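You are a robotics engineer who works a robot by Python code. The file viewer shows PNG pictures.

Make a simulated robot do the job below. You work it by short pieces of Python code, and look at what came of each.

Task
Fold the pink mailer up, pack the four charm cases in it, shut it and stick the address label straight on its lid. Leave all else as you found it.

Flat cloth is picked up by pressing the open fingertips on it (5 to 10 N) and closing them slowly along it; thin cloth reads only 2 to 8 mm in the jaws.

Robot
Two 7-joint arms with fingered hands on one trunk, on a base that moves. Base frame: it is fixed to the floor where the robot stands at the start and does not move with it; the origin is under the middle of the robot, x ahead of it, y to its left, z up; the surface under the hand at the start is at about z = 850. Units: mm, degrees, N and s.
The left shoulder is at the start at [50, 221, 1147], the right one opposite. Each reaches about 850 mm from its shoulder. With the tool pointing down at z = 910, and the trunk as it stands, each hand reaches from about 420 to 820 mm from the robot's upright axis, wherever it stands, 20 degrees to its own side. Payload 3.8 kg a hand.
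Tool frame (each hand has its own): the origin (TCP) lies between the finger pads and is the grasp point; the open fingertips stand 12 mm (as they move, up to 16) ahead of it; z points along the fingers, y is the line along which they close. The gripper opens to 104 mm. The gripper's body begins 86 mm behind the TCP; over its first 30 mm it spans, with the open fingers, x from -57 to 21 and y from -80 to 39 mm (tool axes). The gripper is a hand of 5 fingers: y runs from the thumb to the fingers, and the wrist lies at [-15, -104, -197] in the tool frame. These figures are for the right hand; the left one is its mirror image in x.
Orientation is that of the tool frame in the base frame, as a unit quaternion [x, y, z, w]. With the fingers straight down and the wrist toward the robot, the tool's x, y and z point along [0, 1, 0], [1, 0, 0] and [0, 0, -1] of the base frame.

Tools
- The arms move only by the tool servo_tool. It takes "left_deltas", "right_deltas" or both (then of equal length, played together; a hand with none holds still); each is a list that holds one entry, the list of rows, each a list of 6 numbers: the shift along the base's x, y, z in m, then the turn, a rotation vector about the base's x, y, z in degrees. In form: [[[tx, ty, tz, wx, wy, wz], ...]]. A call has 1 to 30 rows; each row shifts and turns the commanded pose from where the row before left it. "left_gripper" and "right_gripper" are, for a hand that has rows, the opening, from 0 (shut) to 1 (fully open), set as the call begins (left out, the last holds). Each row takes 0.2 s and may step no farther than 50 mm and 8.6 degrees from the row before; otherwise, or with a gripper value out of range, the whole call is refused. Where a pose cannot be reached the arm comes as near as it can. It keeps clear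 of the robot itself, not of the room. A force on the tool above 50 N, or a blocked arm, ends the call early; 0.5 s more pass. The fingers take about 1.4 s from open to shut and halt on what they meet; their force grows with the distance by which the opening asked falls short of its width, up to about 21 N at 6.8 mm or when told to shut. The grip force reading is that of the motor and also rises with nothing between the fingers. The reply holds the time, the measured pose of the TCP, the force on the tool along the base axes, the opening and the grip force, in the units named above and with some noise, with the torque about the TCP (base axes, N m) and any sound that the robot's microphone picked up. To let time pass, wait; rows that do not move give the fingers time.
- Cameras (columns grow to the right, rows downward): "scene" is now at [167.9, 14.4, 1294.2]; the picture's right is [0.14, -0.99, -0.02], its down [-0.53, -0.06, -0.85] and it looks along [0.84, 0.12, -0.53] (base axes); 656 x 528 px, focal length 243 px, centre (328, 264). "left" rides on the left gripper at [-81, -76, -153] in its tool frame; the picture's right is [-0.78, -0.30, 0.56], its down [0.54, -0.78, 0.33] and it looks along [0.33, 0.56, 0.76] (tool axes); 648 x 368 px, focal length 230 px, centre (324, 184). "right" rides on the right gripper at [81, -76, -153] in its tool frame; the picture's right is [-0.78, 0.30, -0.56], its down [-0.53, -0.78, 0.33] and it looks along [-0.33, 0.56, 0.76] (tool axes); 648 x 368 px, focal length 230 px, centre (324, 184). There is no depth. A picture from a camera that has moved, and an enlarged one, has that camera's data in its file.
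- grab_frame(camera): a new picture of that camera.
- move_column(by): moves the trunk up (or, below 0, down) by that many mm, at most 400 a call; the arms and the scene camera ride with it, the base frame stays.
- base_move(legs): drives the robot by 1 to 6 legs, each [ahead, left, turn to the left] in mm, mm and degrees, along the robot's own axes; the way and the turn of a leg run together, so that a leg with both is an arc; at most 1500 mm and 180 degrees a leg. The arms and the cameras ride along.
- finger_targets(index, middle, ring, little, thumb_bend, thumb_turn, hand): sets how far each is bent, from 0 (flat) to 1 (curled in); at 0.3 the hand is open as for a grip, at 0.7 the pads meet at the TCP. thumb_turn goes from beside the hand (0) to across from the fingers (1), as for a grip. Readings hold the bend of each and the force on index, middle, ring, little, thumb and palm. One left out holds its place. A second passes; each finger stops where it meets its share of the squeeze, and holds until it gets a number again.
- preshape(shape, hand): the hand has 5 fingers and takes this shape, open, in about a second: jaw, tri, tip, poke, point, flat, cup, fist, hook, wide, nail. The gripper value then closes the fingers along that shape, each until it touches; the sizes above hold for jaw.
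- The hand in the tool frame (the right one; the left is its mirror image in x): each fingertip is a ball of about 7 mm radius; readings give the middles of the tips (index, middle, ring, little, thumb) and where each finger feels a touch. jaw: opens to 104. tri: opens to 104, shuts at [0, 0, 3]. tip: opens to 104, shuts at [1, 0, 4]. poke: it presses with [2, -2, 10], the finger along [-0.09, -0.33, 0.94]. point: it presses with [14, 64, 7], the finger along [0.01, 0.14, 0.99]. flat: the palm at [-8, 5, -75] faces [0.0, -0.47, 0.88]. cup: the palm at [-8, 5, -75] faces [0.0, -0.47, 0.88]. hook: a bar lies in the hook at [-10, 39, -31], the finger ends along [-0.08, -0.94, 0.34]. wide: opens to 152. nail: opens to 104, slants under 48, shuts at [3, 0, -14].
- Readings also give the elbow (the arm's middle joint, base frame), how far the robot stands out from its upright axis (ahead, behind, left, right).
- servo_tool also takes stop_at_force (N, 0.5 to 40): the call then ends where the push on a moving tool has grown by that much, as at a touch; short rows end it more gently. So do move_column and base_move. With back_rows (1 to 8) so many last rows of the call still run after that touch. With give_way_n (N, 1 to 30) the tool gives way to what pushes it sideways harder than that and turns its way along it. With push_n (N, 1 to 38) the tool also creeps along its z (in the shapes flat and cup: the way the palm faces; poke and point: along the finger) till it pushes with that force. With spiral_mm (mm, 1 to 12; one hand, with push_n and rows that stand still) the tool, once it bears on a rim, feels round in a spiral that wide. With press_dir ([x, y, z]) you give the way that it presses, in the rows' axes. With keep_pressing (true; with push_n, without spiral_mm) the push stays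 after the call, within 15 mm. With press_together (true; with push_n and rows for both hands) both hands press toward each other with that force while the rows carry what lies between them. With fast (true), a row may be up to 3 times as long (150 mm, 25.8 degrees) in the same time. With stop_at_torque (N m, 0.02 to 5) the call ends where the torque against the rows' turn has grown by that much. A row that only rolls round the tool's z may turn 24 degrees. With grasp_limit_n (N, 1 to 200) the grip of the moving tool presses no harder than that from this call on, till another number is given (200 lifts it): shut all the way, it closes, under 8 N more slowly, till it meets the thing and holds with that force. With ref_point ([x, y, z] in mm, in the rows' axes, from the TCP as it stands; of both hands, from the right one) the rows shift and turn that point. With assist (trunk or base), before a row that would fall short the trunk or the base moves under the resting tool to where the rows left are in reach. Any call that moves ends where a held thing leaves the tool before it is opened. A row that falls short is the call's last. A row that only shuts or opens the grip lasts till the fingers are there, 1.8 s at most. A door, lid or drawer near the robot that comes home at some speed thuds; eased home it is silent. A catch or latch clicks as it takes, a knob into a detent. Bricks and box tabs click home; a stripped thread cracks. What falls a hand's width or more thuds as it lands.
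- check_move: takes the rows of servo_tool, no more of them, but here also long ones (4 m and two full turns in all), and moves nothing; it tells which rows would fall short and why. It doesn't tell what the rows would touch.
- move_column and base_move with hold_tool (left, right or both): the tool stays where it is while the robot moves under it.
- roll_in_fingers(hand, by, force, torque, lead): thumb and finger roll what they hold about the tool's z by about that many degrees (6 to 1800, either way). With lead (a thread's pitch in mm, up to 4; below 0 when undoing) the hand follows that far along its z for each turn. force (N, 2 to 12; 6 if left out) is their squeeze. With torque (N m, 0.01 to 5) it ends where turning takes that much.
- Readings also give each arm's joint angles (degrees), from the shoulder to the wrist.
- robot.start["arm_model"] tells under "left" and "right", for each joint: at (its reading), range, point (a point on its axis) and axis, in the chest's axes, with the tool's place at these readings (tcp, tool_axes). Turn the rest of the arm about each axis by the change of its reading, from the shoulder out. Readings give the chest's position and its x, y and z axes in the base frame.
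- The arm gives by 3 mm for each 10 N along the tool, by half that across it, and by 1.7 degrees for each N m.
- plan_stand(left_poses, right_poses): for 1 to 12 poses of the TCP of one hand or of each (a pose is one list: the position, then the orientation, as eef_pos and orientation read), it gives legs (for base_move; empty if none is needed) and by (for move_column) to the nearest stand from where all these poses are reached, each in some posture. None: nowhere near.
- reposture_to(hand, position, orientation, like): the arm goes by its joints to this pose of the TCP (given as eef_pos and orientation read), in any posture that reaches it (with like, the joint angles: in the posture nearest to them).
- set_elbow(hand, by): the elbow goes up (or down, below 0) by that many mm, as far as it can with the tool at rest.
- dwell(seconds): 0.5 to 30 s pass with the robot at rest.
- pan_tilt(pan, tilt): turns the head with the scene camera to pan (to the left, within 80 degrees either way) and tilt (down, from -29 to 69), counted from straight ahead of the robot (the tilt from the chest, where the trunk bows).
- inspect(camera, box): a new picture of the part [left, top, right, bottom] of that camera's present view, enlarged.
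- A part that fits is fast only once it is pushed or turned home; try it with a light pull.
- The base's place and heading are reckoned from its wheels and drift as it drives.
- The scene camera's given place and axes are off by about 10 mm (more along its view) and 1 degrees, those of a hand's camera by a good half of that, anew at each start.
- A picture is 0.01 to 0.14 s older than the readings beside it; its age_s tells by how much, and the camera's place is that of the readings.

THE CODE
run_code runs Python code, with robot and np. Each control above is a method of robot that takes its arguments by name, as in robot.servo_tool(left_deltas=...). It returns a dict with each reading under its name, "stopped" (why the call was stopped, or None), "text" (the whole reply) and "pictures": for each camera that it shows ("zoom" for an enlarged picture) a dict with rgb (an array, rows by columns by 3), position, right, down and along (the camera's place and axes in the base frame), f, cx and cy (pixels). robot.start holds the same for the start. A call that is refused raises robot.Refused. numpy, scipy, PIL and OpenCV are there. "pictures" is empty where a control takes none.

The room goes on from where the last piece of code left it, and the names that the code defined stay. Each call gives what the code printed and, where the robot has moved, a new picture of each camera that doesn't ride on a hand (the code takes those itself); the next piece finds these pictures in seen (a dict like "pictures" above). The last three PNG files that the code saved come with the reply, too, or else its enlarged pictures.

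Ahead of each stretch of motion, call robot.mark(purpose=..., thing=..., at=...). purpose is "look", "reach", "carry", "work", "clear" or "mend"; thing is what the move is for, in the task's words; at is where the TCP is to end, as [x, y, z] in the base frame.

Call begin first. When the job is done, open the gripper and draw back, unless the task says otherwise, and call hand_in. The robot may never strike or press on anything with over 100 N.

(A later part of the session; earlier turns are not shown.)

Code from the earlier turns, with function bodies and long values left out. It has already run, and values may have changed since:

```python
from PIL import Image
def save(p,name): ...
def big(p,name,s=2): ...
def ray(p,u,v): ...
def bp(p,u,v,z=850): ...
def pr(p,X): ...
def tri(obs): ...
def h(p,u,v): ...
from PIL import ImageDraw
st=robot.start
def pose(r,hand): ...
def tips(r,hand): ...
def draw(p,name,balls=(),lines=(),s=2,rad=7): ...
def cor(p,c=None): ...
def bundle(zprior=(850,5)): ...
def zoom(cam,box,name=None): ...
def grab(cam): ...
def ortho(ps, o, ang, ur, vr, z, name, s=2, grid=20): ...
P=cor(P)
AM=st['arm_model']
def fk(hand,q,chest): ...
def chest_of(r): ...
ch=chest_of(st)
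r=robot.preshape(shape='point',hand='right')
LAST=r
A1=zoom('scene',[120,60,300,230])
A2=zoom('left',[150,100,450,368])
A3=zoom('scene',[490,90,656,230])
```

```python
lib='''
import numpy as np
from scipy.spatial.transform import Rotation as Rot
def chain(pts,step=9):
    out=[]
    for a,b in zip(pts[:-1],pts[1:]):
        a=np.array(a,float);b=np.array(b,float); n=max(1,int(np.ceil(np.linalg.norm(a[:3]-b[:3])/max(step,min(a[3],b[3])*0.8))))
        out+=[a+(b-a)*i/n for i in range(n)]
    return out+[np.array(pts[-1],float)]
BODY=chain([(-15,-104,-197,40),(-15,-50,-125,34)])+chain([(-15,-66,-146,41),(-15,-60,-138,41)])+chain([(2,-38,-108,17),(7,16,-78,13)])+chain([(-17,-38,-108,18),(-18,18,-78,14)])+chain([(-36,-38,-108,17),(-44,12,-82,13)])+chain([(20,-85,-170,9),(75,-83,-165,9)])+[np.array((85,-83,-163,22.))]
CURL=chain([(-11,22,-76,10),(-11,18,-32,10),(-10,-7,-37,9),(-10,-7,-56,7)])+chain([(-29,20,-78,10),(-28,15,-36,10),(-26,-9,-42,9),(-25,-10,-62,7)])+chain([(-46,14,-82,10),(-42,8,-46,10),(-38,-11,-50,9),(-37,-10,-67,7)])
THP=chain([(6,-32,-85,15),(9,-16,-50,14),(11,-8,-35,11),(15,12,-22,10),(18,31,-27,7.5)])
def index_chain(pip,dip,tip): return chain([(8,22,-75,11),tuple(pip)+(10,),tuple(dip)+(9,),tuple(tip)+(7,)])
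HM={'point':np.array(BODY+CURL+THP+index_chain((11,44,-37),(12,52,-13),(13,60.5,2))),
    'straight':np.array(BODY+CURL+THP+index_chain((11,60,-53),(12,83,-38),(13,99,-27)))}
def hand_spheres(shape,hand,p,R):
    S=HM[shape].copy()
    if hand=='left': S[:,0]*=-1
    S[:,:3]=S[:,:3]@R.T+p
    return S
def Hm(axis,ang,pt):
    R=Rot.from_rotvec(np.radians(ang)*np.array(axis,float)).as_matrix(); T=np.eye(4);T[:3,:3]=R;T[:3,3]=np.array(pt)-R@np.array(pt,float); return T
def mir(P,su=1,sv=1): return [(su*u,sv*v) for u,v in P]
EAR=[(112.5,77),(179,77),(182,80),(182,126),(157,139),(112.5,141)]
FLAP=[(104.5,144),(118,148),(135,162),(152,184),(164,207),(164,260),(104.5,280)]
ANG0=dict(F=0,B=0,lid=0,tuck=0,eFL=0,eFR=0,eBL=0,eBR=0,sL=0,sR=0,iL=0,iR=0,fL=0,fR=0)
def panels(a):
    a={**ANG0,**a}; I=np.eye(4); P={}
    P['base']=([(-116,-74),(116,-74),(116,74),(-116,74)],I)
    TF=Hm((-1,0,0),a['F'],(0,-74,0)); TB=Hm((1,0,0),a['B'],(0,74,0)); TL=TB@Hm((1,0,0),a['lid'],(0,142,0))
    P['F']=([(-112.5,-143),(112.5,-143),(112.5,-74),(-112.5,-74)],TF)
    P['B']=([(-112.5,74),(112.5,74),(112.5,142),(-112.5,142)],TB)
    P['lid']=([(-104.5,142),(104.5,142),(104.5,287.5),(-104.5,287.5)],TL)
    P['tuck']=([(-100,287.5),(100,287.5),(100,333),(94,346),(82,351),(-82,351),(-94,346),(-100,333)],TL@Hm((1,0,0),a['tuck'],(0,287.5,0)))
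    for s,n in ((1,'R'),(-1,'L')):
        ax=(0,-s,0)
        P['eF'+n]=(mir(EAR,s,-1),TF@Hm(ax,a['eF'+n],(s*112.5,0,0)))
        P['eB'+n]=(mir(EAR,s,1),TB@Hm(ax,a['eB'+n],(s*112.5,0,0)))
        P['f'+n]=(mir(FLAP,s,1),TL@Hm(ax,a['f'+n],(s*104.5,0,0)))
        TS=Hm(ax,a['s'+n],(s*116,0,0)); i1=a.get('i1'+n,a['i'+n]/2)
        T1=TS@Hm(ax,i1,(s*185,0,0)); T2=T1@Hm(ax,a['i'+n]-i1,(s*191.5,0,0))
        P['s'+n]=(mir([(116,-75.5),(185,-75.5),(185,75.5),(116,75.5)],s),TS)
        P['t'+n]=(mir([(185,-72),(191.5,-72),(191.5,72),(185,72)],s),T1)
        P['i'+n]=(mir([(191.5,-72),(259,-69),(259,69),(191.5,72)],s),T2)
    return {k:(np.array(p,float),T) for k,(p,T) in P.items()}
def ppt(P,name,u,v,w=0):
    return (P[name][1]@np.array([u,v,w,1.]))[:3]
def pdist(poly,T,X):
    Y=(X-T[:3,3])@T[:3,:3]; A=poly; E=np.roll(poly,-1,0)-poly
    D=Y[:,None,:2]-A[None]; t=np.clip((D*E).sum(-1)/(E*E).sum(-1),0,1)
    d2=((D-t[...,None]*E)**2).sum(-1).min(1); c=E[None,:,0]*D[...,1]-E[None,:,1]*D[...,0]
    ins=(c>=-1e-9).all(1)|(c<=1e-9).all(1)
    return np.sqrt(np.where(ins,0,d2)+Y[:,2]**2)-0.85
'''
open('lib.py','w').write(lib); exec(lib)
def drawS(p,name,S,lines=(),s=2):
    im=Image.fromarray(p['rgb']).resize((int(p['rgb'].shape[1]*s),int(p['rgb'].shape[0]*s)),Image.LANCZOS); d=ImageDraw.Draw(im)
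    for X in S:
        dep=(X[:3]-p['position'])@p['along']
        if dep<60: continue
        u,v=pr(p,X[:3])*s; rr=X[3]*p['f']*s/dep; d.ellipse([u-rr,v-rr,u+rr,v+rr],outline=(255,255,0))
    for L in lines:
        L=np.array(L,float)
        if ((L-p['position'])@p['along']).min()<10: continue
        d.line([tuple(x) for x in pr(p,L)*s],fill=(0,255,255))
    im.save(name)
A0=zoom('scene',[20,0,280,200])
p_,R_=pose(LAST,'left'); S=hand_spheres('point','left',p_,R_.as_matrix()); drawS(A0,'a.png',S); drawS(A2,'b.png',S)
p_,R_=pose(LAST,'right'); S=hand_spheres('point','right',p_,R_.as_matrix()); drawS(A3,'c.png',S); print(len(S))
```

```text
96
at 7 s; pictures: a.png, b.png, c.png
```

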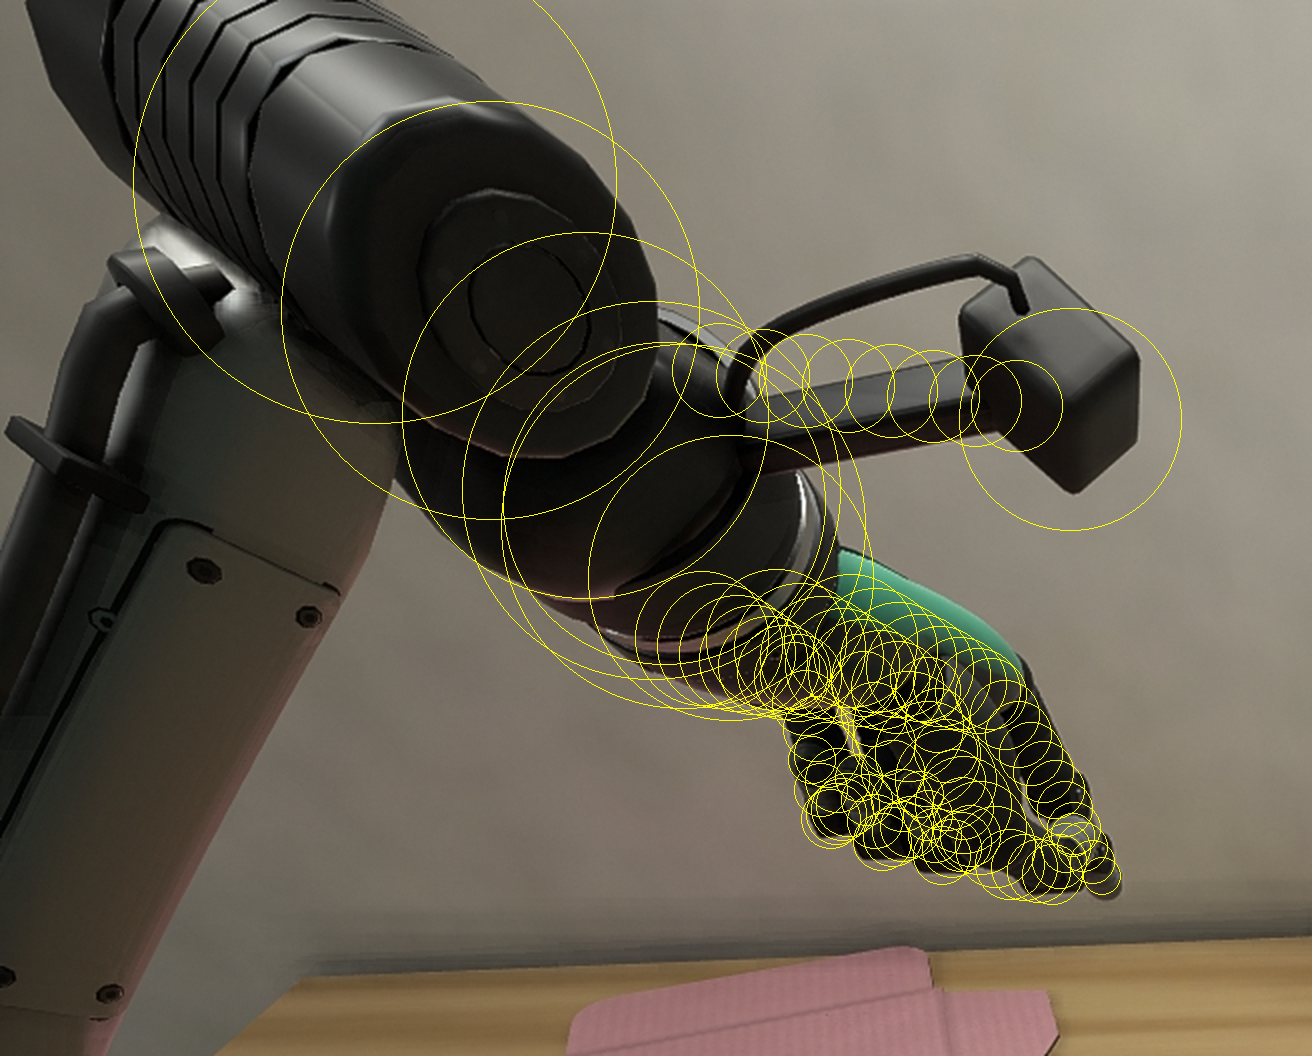

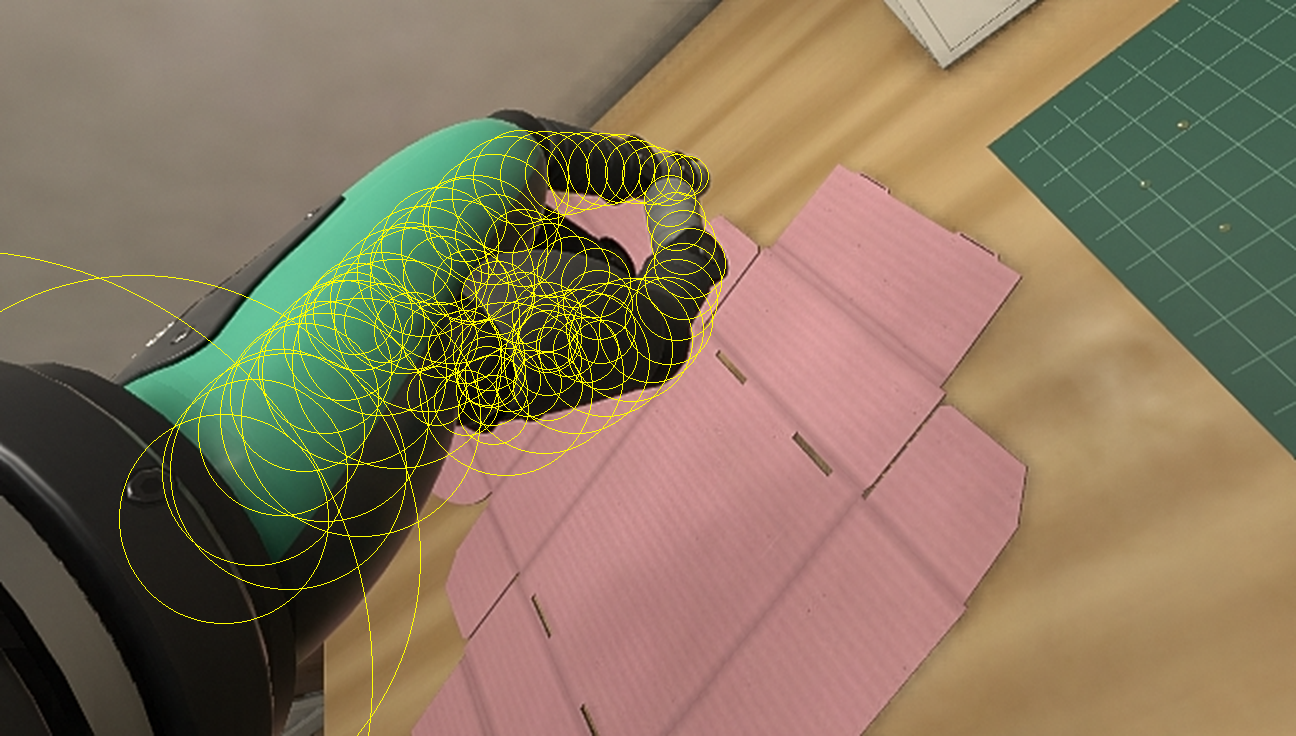

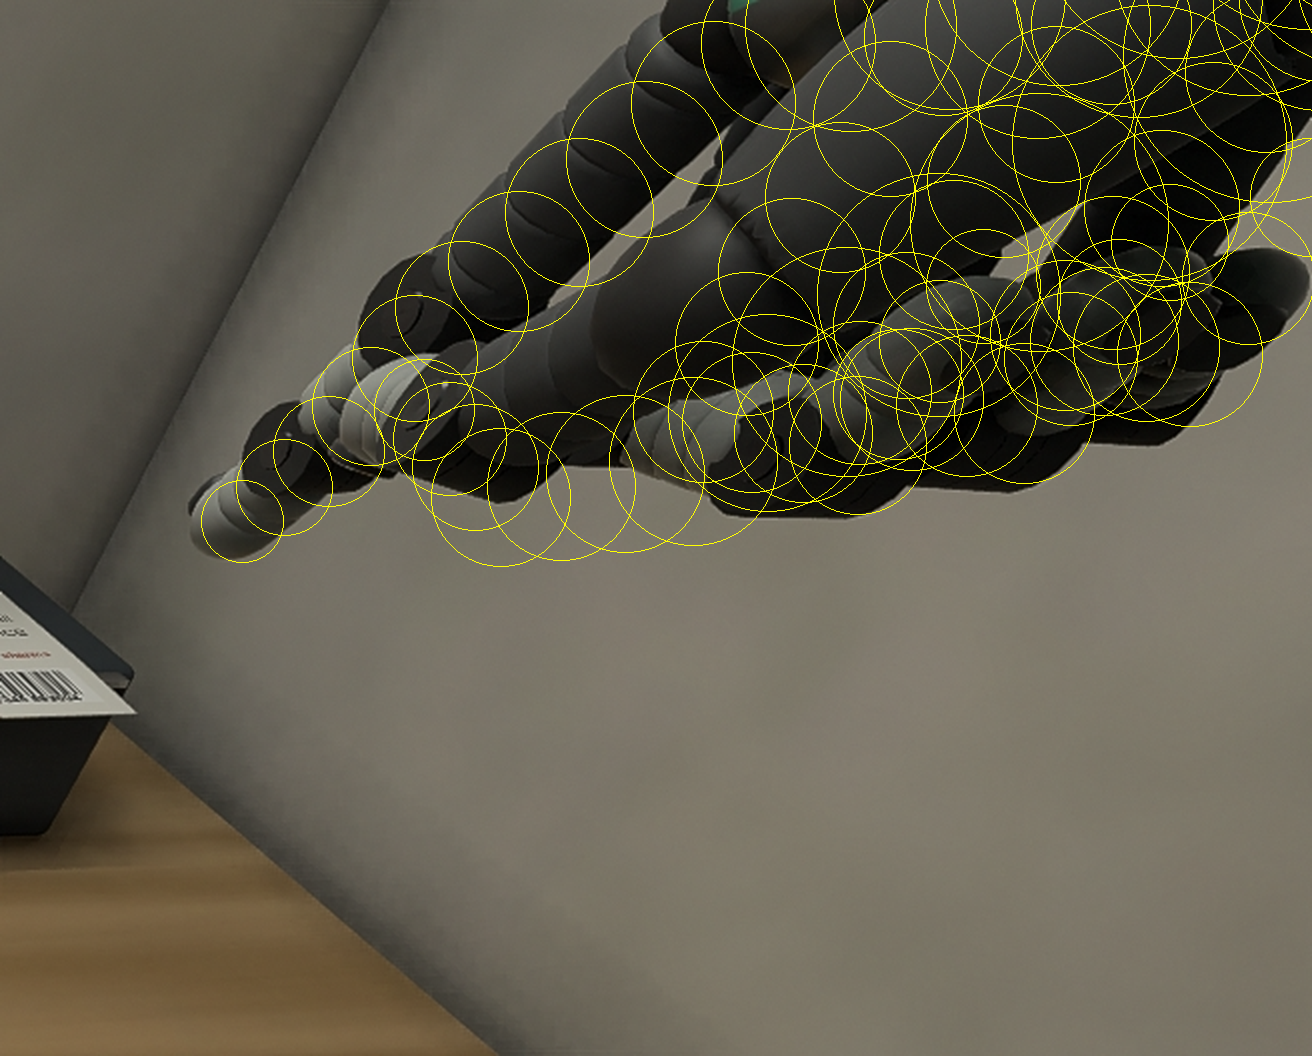

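```python
lib2='''
BODY=chain([(-15,-104,-197,36),(-15,-50,-125,33)])+chain([(-15,-66,-146,40),(-15,-60,-138,40)])+chain([(2,-34,-112,19),(7,19,-82,15)])+chain([(-17,-34,-112,20),(-18,21,-82,16)])+chain([(-36,-34,-112,19),(-44,15,-86,14)])+chain([(20,-85,-166,10),(75,-83,-165,10)],14)+[np.array((81,-83,-167,25.))]
THP=chain([(6,-32,-85,15),(9,-16,-52,13),(11,-8,-38,11),(15,12,-25,10),(18,31,-27,7.5)])
HM={'point':np.array(BODY+CURL+THP+index_chain((11,45,-38),(12,53,-13),(13,60.5,2))),
    'straight':np.array(BODY+CURL+THP+index_chain((11,60,-53),(12,83,-38),(13,99,-27)))}
def fkb(hand,Q,chest):
    m=AM[hand]; cp,cR=chest; N=len(Q)
    Rm=np.tile(np.eye(3),(N,1,1)); t=np.zeros((N,3)); P=[];A=[]
    for i in range(7):
        a0=np.array(m['axis'][i]);a0=a0/np.linalg.norm(a0); p0=np.array(m['point'][i])
        P.append(Rm@p0+t);A.append(Rm@a0)
        th=np.radians(Q[:,i]-m['at'][i])[:,None,None]; K=np.array([[0,-a0[2],a0[1]],[a0[2],0,-a0[0]],[-a0[1],a0[0],0]])
        Ri=np.eye(3)+np.sin(th)*K+(1-np.cos(th))*(K@K)
        t=t+np.einsum('nij,nj->ni',Rm,p0-Ri@p0); Rm=Rm@Ri
    tcp=Rm@np.array(m['tcp'])+t; U,_,V=np.linalg.svd(np.array(m['tool_axes']).T)
    return tcp@cR.T+cp,cR@Rm@(U@V),np.stack(P,1)@cR.T+cp,np.stack(A,1)@cR.T
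def arm_spheres(hand,shape,Q,chest):
    p,R,P,A=fkb(hand,Q,chest); S=HM[shape].copy()
    if hand=='left': S[:,0]*=-1
    X=np.einsum('nij,mj->nmi',R,S[:,:3])+p[:,None]
    W=P[:,5];E=P[:,3];a=A[:,5]
    ex=np.stack([W+a*38,W-a*38]+[W+(E-W)*f for f in (0.15,0.3,0.45,0.6,0.8,1.0)],1)
    return np.concatenate([ex,X],1),np.r_[[36,36,36,38,38,38,38,52],S[:,3]],p,R,P
class Frame:
    def __init__(s,o,ang):
        s.o=np.array(o,float); s.ang=ang; c,n=np.cos(np.radians(ang)),np.sin(np.radians(ang)); s.R=np.array([[n,c,0],[-c,n,0],[0,0,1.]])
    def w(s,X): return np.asarray(X,float)@s.R.T+s.o
    def l(s,X): return (np.asarray(X,float)-s.o)@s.R
def boxd(Y,lo,hi):
    d=np.maximum(np.array(lo)-Y,Y-np.array(hi)); return np.linalg.norm(np.maximum(d,0),axis=-1)+np.minimum(d.max(-1),0)
def key_terms(hand,shape,k,Q,env):
    X,rad,p,R,P=arm_spheres(hand,shape,Q,env['chest']); N,M=X.shape[:2]
    tip=X[:,-1] if 'pt' not in k else p+R@np.array(k['pt'],float)
    dt=np.linalg.norm(X[0]-tip[0],axis=1); mg=k.get('margin',env.get('margin',10))
    near=np.minimum(mg,np.maximum(dt-5,0)*k.get('ramp',0.13)-0.5); near[dt<3]=-50
    B=k.get('box',env['box']); Y=B.l(X.reshape(-1,3)); pen=np.full((N,M),-1e3); clr={}
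    for nm,(poly,T) in k['P'].items():
        if nm in k.get('ignore',()): continue
        d=pdist(poly,T,Y).reshape(N,M)-rad; c=nm in k.get('touch',())
        pen=np.maximum(pen,(near if c else np.minimum(mg,3+dt*0.2))-d); clr[nm]=(d[0][dt>12].min() if c else d[0].min())
    d=boxd(env['table'].l(X),(0,0,-28),(1300,565,0))-rad
    pen=np.maximum(pen,(near if 'base' in k.get('touch',()) or 'table' in k.get('touch',()) else np.minimum(mg,2+dt*0.2))-d); clr['table']=d[0][dt>12].min()
    for i,(F,lo,hi) in enumerate(k.get('obst',env.get('obst',()))):
        d=boxd(F.l(X),lo,hi)-rad; pen=np.maximum(pen,np.minimum(mg+5,3+dt*0.2)-d); clr['o%d'%i]=d[0].min()
    cp,cR=env['chest']; d=boxd((X-cp)@cR,(-100,-130,-350),(130,130,260))-rad; pen=np.maximum(pen,25-d); clr['chest']=d[0].min()
    O=k.get('other',env.get('other'))
    if O is not None:
        d=(np.linalg.norm(X[:,:,None]-O[None,None,:,:3],axis=-1)-O[:,3]).min(-1)-rad; pen=np.maximum(pen,np.minimum(k.get('omargin',30),8+dt*0.3)-d); clr['other']=d[0].min()
    rg=np.array(AM[hand]['range']); lm=np.array([15,12,15,0,18,14,20]); lo=rg[:,0]+lm; hi=rg[:,1]-lm; lo[3]=28; hi[3]=136
    r=[np.maximum(pen,0)*env.get('wc',0.7),(np.maximum(lo-Q,0)+np.maximum(Q-hi,0))*0.8,np.maximum(22-np.abs(Q[:,5:6]),0)*0.15,
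       np.maximum(P[:,3,2:3]-cp[2]+20,0)*0.03,(Q[:,1:2]-42)*env.get('wq',0.02)]
    if k.get('tip') is not None: r.append((tip-k['tip'])*k.get('wt',3))
    if k.get('R') is not None: r.append((R-k['R']).reshape(N,9)*57*k.get('wR',0.05))
    if k.get('f') is not None: r.append(k['f'](p,R))
    return np.concatenate(r,1),R,clr,tip
def plan(hand,shape,keys,env,Q0,qstart=None,ws=0.03,wr=0.05,iters=80):
    K=len(keys); Q=np.array(Q0,float); Q=np.tile(Q,(K,1)) if Q.ndim==1 else Q.copy(); eps=0.05
    Rs=fkb(hand,np.array([qstart],float),env['chest'])[1][0] if qstart is not None else None
    def ev(Q,jac):
        H=np.zeros((7*K,7*K));g=np.zeros(7*K);c=0;RR=[];JR=[]
        for i,k in enumerate(keys):
            Qi=np.vstack([Q[i],Q[i]+eps*np.eye(7)]) if jac else Q[i:i+1]
            r,R,_,_=key_terms(hand,k.get('shape',shape),k,Qi,env); c+=r[0]@r[0]; RR.append(R[0].ravel()*40)
            if jac:
                J=((r[1:]-r[0])/eps).T; s=slice(7*i,7*i+7); H[s,s]+=J.T@J; g[s]+=J.T@r[0]; JR.append(((R[1:]-R[0]).reshape(7,9)*40/eps).T)
        for i in range(K):
            if i==0 and qstart is None: continue
            w=keys[i].get('ws',1); a=w*ws;b=w*wr
            r1=(Q[i]-(Q[i-1] if i else qstart))*a; r2=(RR[i]-(RR[i-1] if i else Rs.ravel()*40))*b; c+=r1@r1+r2@r2
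            if jac:
                J=np.zeros((16,7*K)); J[:7,7*i:7*i+7]=a*np.eye(7); J[7:,7*i:7*i+7]=b*JR[i]
                if i: J[:7,7*i-7:7*i]=-a*np.eye(7); J[7:,7*i-7:7*i]=-b*JR[i-1]
                H+=J.T@J; g+=J.T@np.r_[r1,r2]
        return c,H,g
    lam=0.1;c,H,g=ev(Q,True)
    for it in range(iters):
        ok=False
        for tr in range(8):
            dq=-np.linalg.solve(H+lam*np.eye(7*K),g).reshape(K,7); m=np.abs(dq).max()
            if m>15: dq*=15/m
            Qn=Q+dq
            for i,k in enumerate(keys):
                if k.get('tip') is not None and k.get('wt',3)>=1 and it>0:
                    Qi=np.vstack([Qn[i],Qn[i]+eps*np.eye(7)]); p,R,_,_=fkb(hand,Qi,env['chest'])
                    pt=np.array(k['pt'],float) if 'pt' in k else HM[k.get('shape',shape)][-1,:3]*[-1 if hand=='left' else 1,1,1]
                    t=p+R@pt; J=((t[1:]-t[0])/eps).T; e=k['tip']-t[0]
                    if np.linalg.norm(e)<25: Qn[i]+=J.T@np.linalg.solve(J@J.T+0.3*np.eye(3),e)
            cn=ev(Qn,False)[0]
            if cn<c: ok=True;break
            lam*=5
        if not ok: break
        done=c-cn<2e-4*c; Q=Qn; lam=max(lam/4,1e-4); c,H,g=ev(Q,True)
        if done and it>10: break
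    return Q,c
def report(hand,shape,keys,env,Q):
    for k,q in zip(keys,Q):
        r,R,clr,tip=key_terms(hand,k.get('shape',shape),k,q[None],env); B=k.get('box',env['box']); Rb=B.R.T@R[0]
        w=sorted(clr.items(),key=lambda x:x[1])[:3]
        print('%-8s'%k.get('name',''),np.round(q).astype(int).tolist(),'tip',np.round(B.l(tip[0])).astype(int).tolist(),'z',np.round(Rb[:,2],2).tolist(),'y',np.round(Rb[:,1],2).tolist(),' '.join('%s:%.0f'%x for x in w))
def spheres_of(hand,shape,q,chest):
    X,rad,_,_,_=arm_spheres(hand,shape,np.array([q],float),chest); return np.c_[X[0],rad]
def contact(B,a,name,u,v,w=-7.9,**kw):
    P=panels(a); return dict(P=P,tip=B.w(ppt(P,name,u,v,w)),touch=(name,)+tuple(kw.pop('also',())),**kw)
'''
open('lib2.py','w').write(lib2); exec(lib2)
import time
def mkenv(D,Y,chest=ch):
    B=Frame((D,Y,850.85),0); return dict(chest=chest,box=B,table=Frame((D-52,Y+120,850),0))
qL=np.array(st['left_joint angles']);qR=np.array(st['right_joint angles'])
t0=time.time()
env=mkenv(520,20);B=env['box']
for shape in ('point','straight'):
    keys=[contact(B,dict(B=a),'fL',-142,212,name='B%d'%a) for a in (0,15,30,50,70,90,120)]
    Q,c=plan('left',shape,keys,env,qL); print(shape,c,time.time()-t0); report('left',shape,keys,env,Q)
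```

```text
Traceback (most recent call last):
  File "code16", line 113, in <module>
    keys=[contact(B,dict(B=a),'fL',-142,212,name='B%d'%a) for a in (0,15,30,50,70,90,120)]
          ~~~~~~~^^^^^^^^^^^^^^^^^^^^^^^^^^^^^^^^^^^^^^^^
TypeError: contact() got multiple values for argument 'name'
at 7 s; pictures: none, as the robot has not moved
```

```python
def contact(B,a,pn,u,v,w=-7.9,**kw):
    P=panels(a); return dict(P=P,tip=B.w(ppt(P,pn,u,v,w)),touch=(pn,)+tuple(kw.pop('also',())),**kw)
t0=time.time()
env=mkenv(520,20);B=env['box']
for shape in ('point','straight'):
  for q0 in (qL,[50,30,-20,60,0,-50,-40],[50,30,-20,60,-60,-60,0]):
    keys=[contact(B,dict(B=a),'fL',-142,212,name='B%d'%a) for a in (0,15,30,50,70,90,120)]
    Q,c=plan('left',shape,keys,env,q0); print(shape,c,time.time()-t0); report('left',shape,keys,env,Q)
```

```text
point 247.28430287077725 3.7647621631622314
B0       [71, 8, -28, 46, 23, -85, 10] tip [-142, 212, -8] z [-0.05, -0.32, -0.95] y [0.04, 0.95, -0.32] fL:-1 table:15 lid:29
B15      [66, 18, -35, 65, 29, -84, 14] tip [-142, 209, 28] z [-0.1, -0.16, -0.98] y [0.1, 0.98, -0.17] fL:-1 lid:29 table:41
B30      [61, 30, -42, 85, 30, -77, 20] tip [-142, 197, 62] z [-0.15, 0.08, -0.99] y [0.18, 0.98, 0.05] fL:-1 lid:29 eBL:45
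B50      [58, 43, -47, 103, 27, -68, 27] tip [-142, 169, 101] z [-0.19, 0.31, -0.93] y [0.28, 0.93, 0.25] fL:-1 lid:29 eBL:52
B70      [66, 49, -50, 107, 45, -74, 25] tip [-142, 129, 127] z [-0.14, 0.18, -0.97] y [0.32, 0.94, 0.13] fL:-4 lid:29 tuck:58
B90      [84, 41, -55, 77, 84, -97, 13] tip [-142, 82, 138] z [0.06, -0.45, -0.89] y [0.41, 0.82, -0.39] fL:-3 lid:30 tuck:51
B120     [86, 46, -62, 81, 97, -101, 12] tip [-142, 12, 123] z [0.02, -0.62, -0.79] y [0.51, 0.68, -0.52] fL:6 lid:30 tuck:61
point 306.65074674890167 7.657131671905518
B0       [63, 45, -66, 78, 51, -22, -43] tip [-142, 212, -8] z [-0.26, 0.74, -0.62] y [0.92, 0.38, 0.06] fL:-8 iL:10 tL:15
B15      [64, 41, -56, 82, 46, -44, -44] tip [-142, 209, 28] z [-0.38, 0.65, -0.66] y [0.9, 0.43, -0.1] fL:-4 lid:29 table:38
B30      [65, 34, -48, 85, 36, -65, -45] tip [-142, 197, 62] z [-0.52, 0.55, -0.65] y [0.83, 0.48, -0.26] fL:-1 lid:27 eBL:54
B50      [49, 36, -35, 103, 22, -63, -47] tip [-142, 169, 101] z [-0.52, 0.71, -0.47] y [0.85, 0.49, -0.19] fL:-1 lid:27 eBL:59
B70      [28, 35, -21, 119, 8, -49, -54] tip [-142, 129, 127] z [-0.47, 0.86, -0.21] y [0.88, 0.46, -0.09] fL:-1 lid:28 eBL:62
B90      [8, 31, -10, 127, 6, -30, -64] tip [-142, 82, 138] z [-0.38, 0.92, -0.01] y [0.92, 0.38, -0.0] fL:-1 lid:29 eFL:51
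B120     [-11, 38, -1, 136, 13, -19, -64] tip [-142, 12, 123] z [-0.29, 0.96, -0.02] y [0.96, 0.29, 0.04] fL:-4 lid:30 tuck:63
point 269.83189592422974 13.673547506332397
B0       [72, 38, -68, 75, 51, -51, 10] tip [-142, 212, -8] z [-0.17, 0.14, -0.98] y [0.43, 0.9, 0.05] fL:-3 table:16 eBL:16
B15      [77, 31, -65, 73, 45, -71, 13] tip [-142, 209, 28] z [-0.31, 0.01, -0.95] y [0.32, 0.94, -0.09] fL:-1 lid:27 eBL:37
B30      [70, 36, -59, 88, 33, -71, 21] tip [-142, 197, 62] z [-0.32, 0.17, -0.93] y [0.3, 0.95, 0.07] fL:-1 lid:27 eBL:42
B50      [57, 45, -54, 107, 13, -64, 33] tip [-142, 169, 101] z [-0.3, 0.45, -0.84] y [0.32, 0.88, 0.36] fL:-1 lid:28 eBL:44
B70      [43, 52, -51, 119, -16, -57, 48] tip [-142, 129, 127] z [-0.3, 0.7, -0.64] y [0.36, 0.71, 0.6] fL:-1 lid:28 eBL:46
B90      [32, 56, -52, 124, -46, -56, 62] tip [-142, 82, 138] z [-0.32, 0.85, -0.42] y [0.43, 0.52, 0.73] fL:-1 lid:28 F:41
B120     [22, 63, -54, 132, -60, -62, 69] tip [-142, 12, 123] z [-0.31, 0.88, -0.36] y [0.47, 0.47, 0.75] fL:-3 lid:28 F:43
straight 209.9894440567053 18.70849108695984
B0       [79, 17, -54, 45, 71, -80, 98] tip [-142, 212, -8] z [0.83, 0.02, -0.56] y [-0.54, 0.29, -0.79] fL:-5 table:15 lid:29
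B15      [77, 23, -53, 59, 70, -80, 102] tip [-142, 209, 28] z [0.83, 0.04, -0.56] y [-0.53, 0.38, -0.76] fL:-4 lid:29 table:38
B30      [72, 32, -51, 76, 67, -77, 105] tip [-142, 197, 62] z [0.83, 0.09, -0.55] y [-0.51, 0.51, -0.69] fL:-4 lid:29 B:62
B50      [67, 41, -47, 94, 66, -73, 107] tip [-142, 169, 101] z [0.84, 0.12, -0.52] y [-0.47, 0.63, -0.62] fL:-4 lid:30 eBL:65
B70      [72, 53, -56, 107, 72, -65, 113] tip [-142, 129, 127] z [0.85, 0.12, -0.51] y [-0.44, 0.69, -0.57] fL:-6 lid:30 tuck:62
B90      [95, 34, -70, 48, 128, -102, 101] tip [-142, 82, 138] z [0.97, -0.25, -0.04] y [-0.06, -0.06, -1.0] fL:1 lid:24 tuck:26
B120     [80, 58, -57, 106, 99, -95, 63] tip [-142, 12, 123] z [0.42, -0.58, -0.7] y [-0.01, 0.77, -0.64] fL:1 lid:27 tuck:32
straight 245.10929734319413 23.619844913482666
B0       [74, 7, -39, 45, 16, -73, -111] tip [-142, 212, -8] z [-0.55, 0.76, -0.34] y [0.43, -0.09, -0.9] fL:-5 table:14 lid:29
B15      [64, 13, -35, 68, 9, -76, -106] tip [-142, 209, 28] z [-0.55, 0.81, -0.2] y [0.45, 0.08, -0.89] fL:-5 lid:29 table:38
B30      [61, 21, -41, 84, 6, -77, -95] tip [-142, 197, 62] z [-0.58, 0.82, -0.04] y [0.42, 0.25, -0.87] fL:-4 lid:28 eBL:60
B50      [55, 30, -47, 103, -7, -77, -82] tip [-142, 169, 101] z [-0.58, 0.79, 0.19] y [0.39, 0.48, -0.79] fL:-4 lid:28 eBL:61
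B70      [49, 39, -54, 117, -28, -76, -67] tip [-142, 129, 127] z [-0.57, 0.69, 0.45] y [0.35, 0.69, -0.63] fL:-4 lid:28 eBL:62
B90      [42, 45, -63, 123, -55, -79, -53] tip [-142, 82, 138] z [-0.53, 0.54, 0.66] y [0.32, 0.84, -0.43] fL:-4 lid:28 eFL:57
B120     [35, 48, -73, 122, -83, -88, -40] tip [-142, 12, 123] z [-0.48, 0.35, 0.8] y [0.32, 0.92, -0.21] fL:-5 lid:28 eFL:40
straight 402.0449679289382 33.05976676940918
B0       [53, 45, -59, 73, 25, -1, -45] tip [-142, 212, -8] z [-0.27, 0.93, -0.25] y [0.96, 0.27, -0.03] fL:-7 iL:9 eBL:14
B15      [59, 23, -37, 79, 14, -75, -61] tip [-142, 209, 28] z [-0.72, 0.53, -0.45] y [0.69, 0.48, -0.53] fL:-6 lid:30 table:37
B30      [54, 21, -31, 88, 7, -82, -52] tip [-142, 197, 62] z [-0.75, 0.44, -0.49] y [0.65, 0.63, -0.43] fL:-5 lid:30 eBL:56
B50      [41, 20, -20, 105, 2, -81, -45] tip [-142, 169, 101] z [-0.68, 0.46, -0.57] y [0.65, 0.73, -0.18] fL:-4 lid:30 eBL:57
B70      [26, 10, -4, 118, 6, -74, -44] tip [-142, 129, 127] z [-0.47, 0.52, -0.71] y [0.64, 0.76, 0.14] fL:-5 lid:30 eBL:54
B90      [11, -4, 14, 123, 33, -62, -51] tip [-142, 82, 138] z [0.01, 0.62, -0.78] y [0.49, 0.68, 0.55] fL:-6 chest:24 lid:30
B120     [25, -11, 40, 89, 78, -100, -65] tip [-142, 12, 123] z [0.85, 0.24, -0.47] y [0.33, 0.46, 0.82] fL:-9 iL:13 tL:23
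at 7 s; pictures: none, as the robot has not moved
```

```python
def unit(v): v=np.array(v,float); return v/np.linalg.norm(v)
FD={'point':unit((0.05,0.38,0.92)),'straight':unit((0.04,0.85,0.52))}
def ori(B,hand,shape,d,b):
    # d: finger direction, b: its back (dorsal side), in box axes
    d=unit(d);b=np.array(b,float);b=unit(b-d*(b@d)); dt=FD[shape]*[-1 if hand=='left' else 1,1,1]; bt=np.array([0,1,-0.5]);bt=unit(bt-dt*(bt@dt))
    return B.R@np.stack([d,b,np.cross(d,b)],1)@np.stack([dt,bt,np.cross(dt,bt)],1).T
def ik(hand,p,R,q0,chest,n=60):
    q=np.array(q0,float); rg=np.array(AM[hand]['range']); mid=np.array([50,42,-35,90,0,0,0.]); hw=np.array([110,50,120,200,260,200,300.])
    for it in range(n):
        t,Rm,P,A=[x[0] for x in fkb(hand,q[None],chest)]
        e=np.r_[p-t,Rot.from_matrix(R@Rm.T).as_rotvec()*200]; J=np.r_[np.cross(A,t-P).T,A.T*200]*np.pi/180
        Jp=J.T@np.linalg.inv(J@J.T+0.05*np.eye(6)); g=-(q-mid)/hw**2*300+(np.maximum(rg[:,0]+20-q,0)-np.maximum(q-rg[:,1]+20,0))*0.2
        dq=Jp@e+(np.eye(7)-Jp@J)@g*(it<n-8); m=np.abs(dq).max(); q=np.clip(q+dq*min(1,12/max(m,1e-9)),rg[:,0],rg[:,1])
    return q,np.linalg.norm(e)
def tipv(hand,shape): return HM[shape][-1,:3]*[-1 if hand=='left' else 1,1,1]
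def solve(hand,shape,keys,env,q0,qstart=None,show=True,**kw):
    Q=[];q=q0
    for k in keys:
        pt=np.array(k['pt'],float) if 'pt' in k else tipv(hand,k.get('shape',shape))
        q,e=ik(hand,k.get('tip0',k.get('tip'))-k['R']@pt,k['R'],q,env['chest']); Q.append(q)
    Q,c=plan(hand,shape,keys,env,np.array(Q),qstart,**kw)
    if show: print(hand,shape,'cost %.1f'%c); report(hand,shape,keys,env,Q)
    return Q
def mkenv(D,Y,ang=17.45,chest=ch):
    B=Frame((D,Y,850.85),ang); return dict(chest=chest,box=B,table=Frame((D-121,Y+179,850),0))
def sd(a): return np.sin(np.radians(a))
def cd(a): return np.cos(np.radians(a))
env=mkenv(570,20);B=env['box']
for shape in ('point','straight'):
    keys=[contact(B,dict(B=a),'fL',-130,230,name='B%d'%a,R=ori(B,'left',shape,(cd(y),sd(y),z),(0,1,-0.5))) for a,y,z in ((0,30,.15),(15,25,.2),(30,15,.2),(50,5,.15),(70,-3,.05),(90,-8,0),(120,-10,-0.1))]
    Q=solve('left',shape,keys,env,qL)
    keys=[contact(B,dict(F=a,B=90),'F',-75,-127,name='F%d'%a,R=ori(B,'left',shape,(sd(y),cd(y),z),b)) for a,y,z,b in ((0,50,.1,(-1,1,0.3)),(20,50,0,(-1,1,0.5)),(45,50,-.3,(-1,1,1)),(90,45,-.6,(-1,1,1.5)),(120,45,-0.8,(-.5,1,1.5)))]
    Q=solve('left',shape,keys,env,Q[-1])
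    hk=lambda a,nm: contact(B,a,'base',25,-10,7.9,name=nm,ws=30,R=ori(B,'right',shape,(-.4,.5,-1),(-.3,1,1)))
    Q=solve('right',shape,[hk(dict(B=120),'B120'),hk(dict(B=90,F=120),'F120'),hk(dict(B=90,F=90),'up')],env,qR)
```

```text
left point cost 241.1
B0       [49, 18, -19, 27, 146, -60, 35] tip [-130, 230, -8] z [0.7, 0.16, 0.69] y [0.48, 0.61, -0.63] fL:-3 eBL:8 table:8
B15      [52, 37, -43, 52, 146, -46, 53] tip [-130, 227, 33] z [0.89, 0.09, 0.45] y [0.34, 0.54, -0.77] fL:-2 eBL:10 lid:19
B30      [48, 38, -37, 58, 146, -46, 41] tip [-130, 213, 71] z [0.89, -0.05, 0.45] y [0.35, 0.69, -0.63] fL:-2 eBL:13 lid:19
B50      [50, 42, -38, 61, 146, -54, 27] tip [-130, 180, 114] z [0.9, -0.3, 0.31] y [0.41, 0.8, -0.43] fL:-2 lid:19 eBL:27
B70      [58, 56, -51, 76, 147, -51, 25] tip [-130, 135, 144] z [0.9, -0.43, 0.04] y [0.41, 0.83, -0.37] fL:-3 lid:19 eBL:53
B90      [41, 50, -30, 78, 146, -64, 43] tip [-130, 82, 156] z [0.78, -0.46, 0.41] y [0.62, 0.59, -0.52] fL:-0 lid:19 eBL:53
B120     [23, 47, -9, 96, 125, -69, 47] tip [-130, 3, 139] z [0.79, -0.58, 0.19] y [0.59, 0.64, -0.49] fL:1 lid:19 tuck:57
left point cost 7.2
F0       [-4, 34, -54, 108, 72, 51, 17] tip [-75, -127, -8] z [0.92, 0.39, -0.01] y [-0.37, 0.88, 0.29] F:1 eFL:10 table:29
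F20      [0, 44, -58, 121, 92, 49, -6] tip [-75, -127, 11] z [0.91, 0.36, -0.21] y [-0.29, 0.9, 0.32] F:2 eFL:10 table:30
F45      [5, 51, -59, 131, 114, 50, -32] tip [-75, -117, 32] z [0.84, 0.34, -0.43] y [-0.17, 0.91, 0.39] F:4 eFL:13 table:36
F90      [13, 54, -57, 136, 135, 53, -53] tip [-75, -82, 53] z [0.73, 0.36, -0.58] y [-0.1, 0.89, 0.44] F:10 eFL:22 table:36
F120     [19, 55, -56, 135, 146, 53, -65] tip [-75, -54, 50] z [0.65, 0.36, -0.67] y [-0.01, 0.89, 0.47] F:11 table:23 eFL:24
right point cost 954.3
B120     [103, 19, -106, 97, -122, 80, -149] tip [25, -10, 8] z [0.63, -0.08, -0.77] y [-0.31, 0.89, -0.34] tuck:0 lid:4 base:13
F120     [104, 17, -105, 92, -116, 81, -153] tip [25, -10, 8] z [0.63, -0.15, -0.76] y [-0.28, 0.87, -0.41] F:-9 base:13 table:15
up       [104, 16, -105, 89, -114, 82, -155] tip [25, -10, 8] z [0.62, -0.19, -0.76] y [-0.27, 0.86, -0.44] F:2 base:13 table:15
left straight cost 262.3
B0       [73, 23, -38, 41, 79, -76, 85] tip [-130, 230, -8] z [0.94, -0.19, -0.29] y [-0.19, 0.42, -0.89] fL:-6 table:10 lid:19
B15      [68, 27, -31, 51, 83, -76, 89] tip [-130, 227, 33] z [0.98, -0.15, -0.14] y [-0.06, 0.41, -0.91] fL:-6 lid:19 table:39
B30      [49, 10, 12, 27, 140, -78, 79] tip [-130, 213, 71] z [0.07, 0.39, 0.92] y [0.97, 0.2, -0.16] fL:0 iL:10 eBL:17
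B50      [51, 14, 4, 27, 146, -87, 82] tip [-130, 180, 114] z [0.1, 0.25, 0.96] y [0.99, 0.07, -0.12] fL:-0 lid:19 iL:26
B70      [61, 26, -20, 28, 146, -101, 66] tip [-130, 135, 144] z [0.43, -0.28, 0.86] y [0.9, 0.08, -0.43] fL:-0 lid:19 tuck:57
B90      [58, 37, -33, 49, 146, -101, 45] tip [-130, 82, 156] z [0.49, -0.7, 0.52] y [0.85, 0.25, -0.46] fL:1 lid:19 tuck:57
B120     [47, 43, -30, 67, 146, -101, 36] tip [-130, 3, 139] z [0.38, -0.84, 0.39] y [0.89, 0.22, -0.39] fL:2 lid:19 tuck:57
left straight cost 26.3
F0       [-21, 32, -21, 114, 146, -23, -62] tip [-75, -127, -8] z [0.96, -0.19, -0.19] y [0.23, 0.94, 0.26] F:1 eFL:10 table:25
F20      [-18, 45, -23, 120, 144, -19, -52] tip [-75, -127, 11] z [0.92, -0.29, -0.28] y [0.36, 0.9, 0.23] F:2 eFL:10 table:26
F45      [32, 75, -74, 136, 139, 19, -30] tip [-75, -117, 32] z [0.8, -0.21, -0.56] y [0.35, 0.92, 0.16] F:3 eFL:13 table:34
F90      [82, 76, -116, 136, 145, 19, -21] tip [-75, -82, 53] z [0.78, -0.22, -0.58] y [0.35, 0.93, 0.12] F:7 eFL:20 base:46
F120     [105, 74, -125, 122, 136, -18, 2] tip [-75, -54, 50] z [0.61, -0.53, -0.59] y [0.6, 0.79, -0.1] F:5 eFL:10 sL:25
right straight cost 1119.6
B120     [115, 7, -120, 96, -112, 89, -151] tip [25, -10, 8] z [0.86, -0.15, -0.48] y [-0.16, 0.83, -0.54] tuck:6 base:8 table:10
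F120     [114, 7, -119, 94, -110, 89, -153] tip [25, -10, 8] z [0.86, -0.17, -0.48] y [-0.15, 0.82, -0.56] F:-8 base:9 table:10
up       [114, 6, -119, 92, -108, 89, -155] tip [25, -10, 8] z [0.85, -0.2, -0.48] y [-0.14, 0.8, -0.58] F:-7 base:9 table:11
at 7 s; pictures: none, as the robot has not moved
```

```python
def index_chain(pip,dip,tip): return chain([(8,22,-75,11),tuple(pip)+(9.5,),tuple(dip)+(8.3,),tuple(tip)+(7,)],10)
HM={'point':np.array(BODY+CURL+THP+index_chain((11,45,-38),(12,53,-13),(13,60.5,2))),
    'straight':np.array(BODY+CURL+THP+index_chain((11,60,-53),(12,83,-38),(13,99,-27)))}
shape='point'
for D,Y in ((520,60),(550,90)):
    print('=====',D,Y)
    env=mkenv(D,Y);B=env['box']
    keys=[contact(B,dict(B=a),'fL',-130,230,name='B%d'%a,ramp=0.06,wR=0.15,R=ori(B,'left',shape,(cd(y),sd(y),z),(0,1,-0.4))) for a,y,z in ((0,28,.12),(15,22,.2),(30,12,.2),(50,2,.15),(70,-6,.05),(90,-10,0),(120,-10,-0.1))]
    Q=solve('left',shape,keys,env,[60,30,-40,50,90,-40,50])
    keys=[contact(B,dict(F=a,B=90),'F',-75,-127,name='F%d'%a,ramp=0.06,R=ori(B,'left',shape,(sd(y),cd(y),z),b)) for a,y,z,b in ((0,55,.1,(-1,1,0.3)),(20,55,0,(-1,1,0.5)),(45,55,-.2,(-1,1,.5)),(90,55,-.4,(-1,1,.5)),(120,55,-0.5,(-.5,1,.5)))]
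    Q=solve('left',shape,keys,env,Q[-1])
    hk=lambda a,nm: contact(B,a,'base',25,-30,7.9,name=nm,ws=30,R=ori(B,'right',shape,(-.3,.5,-1),(-.3,1,1)))
    Q=solve('right',shape,[hk(dict(B=120),'B120'),hk(dict(B=90),'up')],env,qR)
    hk=lambda a,nm: contact(B,a,'base',30,30,7.9,name=nm,ws=30,R=ori(B,'right',shape,(-.3,.3,-1),(-1,1,1)))
    Q=solve('right',shape,[hk(dict(B=90,F=120),'F120'),hk(dict(B=90,F=90),'up'),hk(dict(B=90,F=60),'up')],env,Q[-1])
```

```text
===== 520 60
left point cost 58.2
B0       [35, 42, -30, 65, 137, -39, 31] tip [-130, 230, -8] z [0.98, 0.0, 0.22] y [0.13, 0.81, -0.57] fL:-2 iL:10 eBL:11
B15      [34, 42, -27, 66, 144, -41, 18] tip [-130, 227, 33] z [0.96, -0.06, 0.26] y [0.17, 0.89, -0.43] fL:-1 eBL:9 iL:16
B30      [33, 43, -24, 68, 146, -47, 17] tip [-130, 213, 71] z [0.94, -0.15, 0.3] y [0.26, 0.9, -0.36] fL:-1 eBL:10 lid:19
B50      [34, 46, -21, 71, 141, -58, 21] tip [-130, 180, 114] z [0.91, -0.33, 0.25] y [0.4, 0.86, -0.31] fL:-1 lid:19 eBL:24
B70      [28, 45, -7, 81, 126, -66, 31] tip [-130, 135, 144] z [0.88, -0.44, 0.15] y [0.47, 0.83, -0.31] fL:-1 lid:19 eBL:43
B90      [27, 45, -5, 84, 128, -77, 36] tip [-130, 82, 156] z [0.79, -0.59, 0.17] y [0.61, 0.71, -0.36] fL:0 lid:19 tuck:57
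B120     [6, 44, 12, 108, 117, -74, 46] tip [-130, 3, 139] z [0.82, -0.57, 0.04] y [0.53, 0.74, -0.42] fL:2 lid:19 tuck:57
left point cost 28.1
F0       [-37, -1, -5, 110, 146, -42, -68] tip [-75, -127, -8] z [0.97, 0.19, 0.14] y [-0.21, 0.96, 0.2] F:3 eFL:9 chest:25
F20      [-41, 4, -6, 121, 142, -31, -67] tip [-75, -127, 11] z [0.98, 0.18, -0.03] y [-0.17, 0.96, 0.24] F:4 eFL:9 chest:25
F45      [-44, 27, -13, 139, 108, 6, -37] tip [-75, -117, 32] z [0.9, 0.23, -0.37] y [-0.14, 0.96, 0.25] F:4 eFL:10 chest:34
F90      [-31, 47, -18, 137, 102, 20, -18] tip [-75, -82, 53] z [0.91, 0.23, -0.36] y [-0.1, 0.94, 0.33] F:9 eFL:18 table:26
F120     [-15, 76, -23, 137, 126, 20, -18] tip [-75, -54, 50] z [0.86, 0.02, -0.52] y [0.13, 0.96, 0.26] F:7 table:9 sL:10
right point cost 0.0
B120     [47, 42, -57, 122, -142, 63, -150] tip [25, -30, 8] z [-0.09, 0.1, -0.99] y [-0.34, 0.93, 0.13] base:13 table:14 F:18
up       [47, 42, -57, 122, -142, 63, -150] tip [25, -30, 8] z [-0.09, 0.1, -0.99] y [-0.34, 0.93, 0.13] base:13 table:14 F:18
right point cost 12.8
F120     [97, 25, -96, 90, -103, 68, -152] tip [30, 30, 8] z [0.17, -0.26, -0.95] y [-0.35, 0.89, -0.3] F:9 base:15 table:17
up       [97, 25, -96, 90, -103, 67, -152] tip [30, 30, 8] z [0.17, -0.26, -0.95] y [-0.35, 0.89, -0.3] base:15 table:17 lid:25
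up       [97, 25, -96, 90, -103, 67, -152] tip [30, 30, 8] z [0.17, -0.26, -0.95] y [-0.35, 0.89, -0.3] base:15 table:17 lid:25
===== 550 90
left point cost 58.9
B0       [44, 37, -30, 49, 136, -48, 28] tip [-130, 230, -8] z [0.98, 0.0, 0.21] y [0.12, 0.81, -0.57] fL:-2 iL:10 eBL:11
B15      [43, 37, -28, 51, 143, -49, 16] tip [-130, 227, 33] z [0.96, -0.06, 0.26] y [0.17, 0.89, -0.42] fL:-2 eBL:10 iL:14
B30      [44, 39, -28, 52, 146, -55, 15] tip [-130, 213, 71] z [0.94, -0.16, 0.3] y [0.26, 0.9, -0.36] fL:-1 eBL:10 lid:19
B50      [45, 43, -26, 56, 143, -64, 18] tip [-130, 180, 114] z [0.91, -0.32, 0.25] y [0.39, 0.87, -0.31] fL:-1 lid:19 eBL:24
B70      [40, 44, -14, 66, 129, -73, 26] tip [-130, 135, 144] z [0.88, -0.46, 0.14] y [0.48, 0.83, -0.3] fL:-1 lid:19 eBL:43
B90      [36, 46, -10, 72, 130, -81, 32] tip [-130, 82, 156] z [0.8, -0.58, 0.17] y [0.6, 0.72, -0.35] fL:-0 lid:19 eBL:57
B120     [13, 47, 8, 98, 120, -77, 42] tip [-130, 3, 139] z [0.82, -0.57, 0.04] y [0.53, 0.74, -0.42] fL:2 lid:19 tuck:57
left point cost 14.1
F0       [-36, -3, -3, 113, 146, -34, -67] tip [-75, -127, -8] z [0.95, 0.3, 0.07] y [-0.31, 0.94, 0.16] F:2 eFL:9 chest:25
F20      [-39, 6, -5, 123, 143, -21, -66] tip [-75, -127, 11] z [0.96, 0.27, -0.1] y [-0.25, 0.95, 0.21] F:4 eFL:10 table:30
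F45      [-38, 38, -11, 137, 115, 12, -31] tip [-75, -117, 32] z [0.9, 0.23, -0.37] y [-0.15, 0.96, 0.24] F:4 eFL:10 table:36
F90      [-27, 55, -14, 136, 119, 20, -21] tip [-75, -82, 53] z [0.91, 0.21, -0.37] y [-0.12, 0.96, 0.25] F:9 eFL:18 table:30
F120     [-11, 72, -25, 136, 133, 27, -20] tip [-75, -54, 50] z [0.87, 0.16, -0.47] y [-0.06, 0.97, 0.23] F:9 table:15 eFL:19
right point cost 0.0
B120     [78, 41, -87, 113, -137, 50, -133] tip [25, -30, 8] z [-0.09, 0.1, -0.99] y [-0.34, 0.93, 0.13] base:13 table:14 F:18
up       [78, 41, -87, 113, -137, 50, -133] tip [25, -30, 8] z [-0.09, 0.1, -0.99] y [-0.34, 0.93, 0.13] base:13 table:14 F:18
right point cost 16.2
F120     [97, 15, -96, 77, -101, 68, -152] tip [30, 30, 8] z [0.15, -0.28, -0.95] y [-0.29, 0.9, -0.31] F:9 base:15 table:17
up       [97, 15, -96, 77, -101, 68, -152] tip [30, 30, 8] z [0.15, -0.28, -0.95] y [-0.29, 0.9, -0.31] base:15 table:17 lid:27
up       [97, 16, -96, 77, -101, 68, -152] tip [30, 30, 8] z [0.15, -0.28, -0.95] y [-0.29, 0.9, -0.31] base:15 table:17 lid:27
at 7 s; pictures: none, as the robot has not moved
```

```python
robot.mark(purpose='reach',thing='pink mailer',at=[535,330,860])
r=robot.base_move(legs=[[-90,500,0]]); print(r['text']); LAST=r
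```

```text
t: 10.4
left_eef_pos: [469.4, 681.6, 1045.5]
left_orientation: [0.709, 0.705, 0.0, -0.002]
left_contact_force: [0.1, -1.3, -0.7]
left_torque: [-0.02, 0.01, 0.01]
left_width: 0.1
left_grasp_force: 0.2
left_shape: point
left_bend: [0.28, 1.0, 1.0, 1.0, 0.98, 0.87]
left_finger forces: [0.1, 0.0, 0.0, 0.1, 0.1, 0.0]
left_fingertips: [[-12.7, 60.2, 2.2], [9.8, -6.9, -56.7], [25.4, -10.0, -62.3], [36.8, -10.1, -67.8], [-17.9, 31.3, -27.0]]
left_joint angles: [65.1, 36.6, -31.5, 108.4, 42.5, -103.8, 37.2]
left_elbow: [184.4, 876.0, 1035.8]
right_eef_pos: [343.9, 245.0, 1132.3]
right_orientation: [0.708, 0.707, 0.001, 0.0]
right_contact_force: [0.1, -0.2, -0.1]
right_torque: [0.0, 0.04, 0.01]
right_width: 0.1
right_grasp_force: 0.0
right_shape: point
right_bend: [0.29, 1.0, 1.0, 1.0, 0.99, 0.87]
right_finger forces: [0.1, 0.0, 0.0, 0.0, 0.0, 0.0]
right_fingertips: [[13.3, 59.3, 3.1], [-11.0, -7.0, -58.3], [-25.0, -9.2, -63.0], [-36.9, -9.5, -67.9], [17.0, 31.5, -27.0]]
right_joint angles: [75.4, 63.1, -27.5, 126.5, -105.8, 107.8, -132.8]
right_elbow: [107.7, 19.9, 1113.9]
trunk travel left (down, up): [-225.0, 231.0]
robot x, y, heading: [-85.5, 496.7, -0.0]
stands out: [624.0, 348.0, 460.0, 555.0]
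chest position: [-74.4, 494.7, 1153.0]
chest axes: [[0.99, -0.0018, -0.1411], [0.0019, 1.0, 0.0009], [0.1411, -0.0012, 0.99]]
head pan, tilt: [0.1, 38.0]
at 10 s; pictures: scene
```

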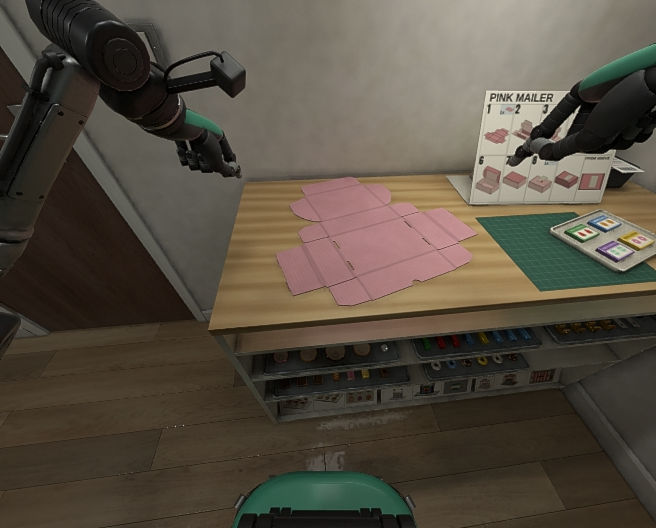

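```python
def boxlines(B,a,w=0.0):
    P=panels(a); L=[]
    for nm,(poly,T) in P.items():
        X=np.c_[poly,np.full(len(poly),w),np.ones(len(poly))]@T.T; X=B.w(X[:,:3]); L.append(np.vstack([X,X[:1]]))
    for s in (1,-1):
        for t in (1,-1): L.append(B.w([(s*107,t*24,.85),(s*111.5,t*24,.85),(s*111.5,t*54,.85),(s*107,t*54,.85),(s*107,t*24,.85)]))
    return L
def tablelines(T): return [T.w([(0,565,0),(0,0,0),(1300,0,0)])]
BOX=Frame((551.9,365,850.85),23.6); TAB=Frame((386.6*0.9942-685.4*0.1071,386.6*0.1071+685.4*0.9942,850),6.15)
Z1=zoom('scene',[195,160,500,345]); draw(Z1,'a.png',lines=boxlines(BOX,{},.85)+tablelines(TAB))
Z2=zoom('scene',[265,190,480,320]); big(Z2,'b.png')
Z3=grab('right'); draw(Z3,'c.png',lines=boxlines(BOX,{},.85)+tablelines(TAB))
```

```text
at 10 s; pictures: a.png, b.png, c.png
```

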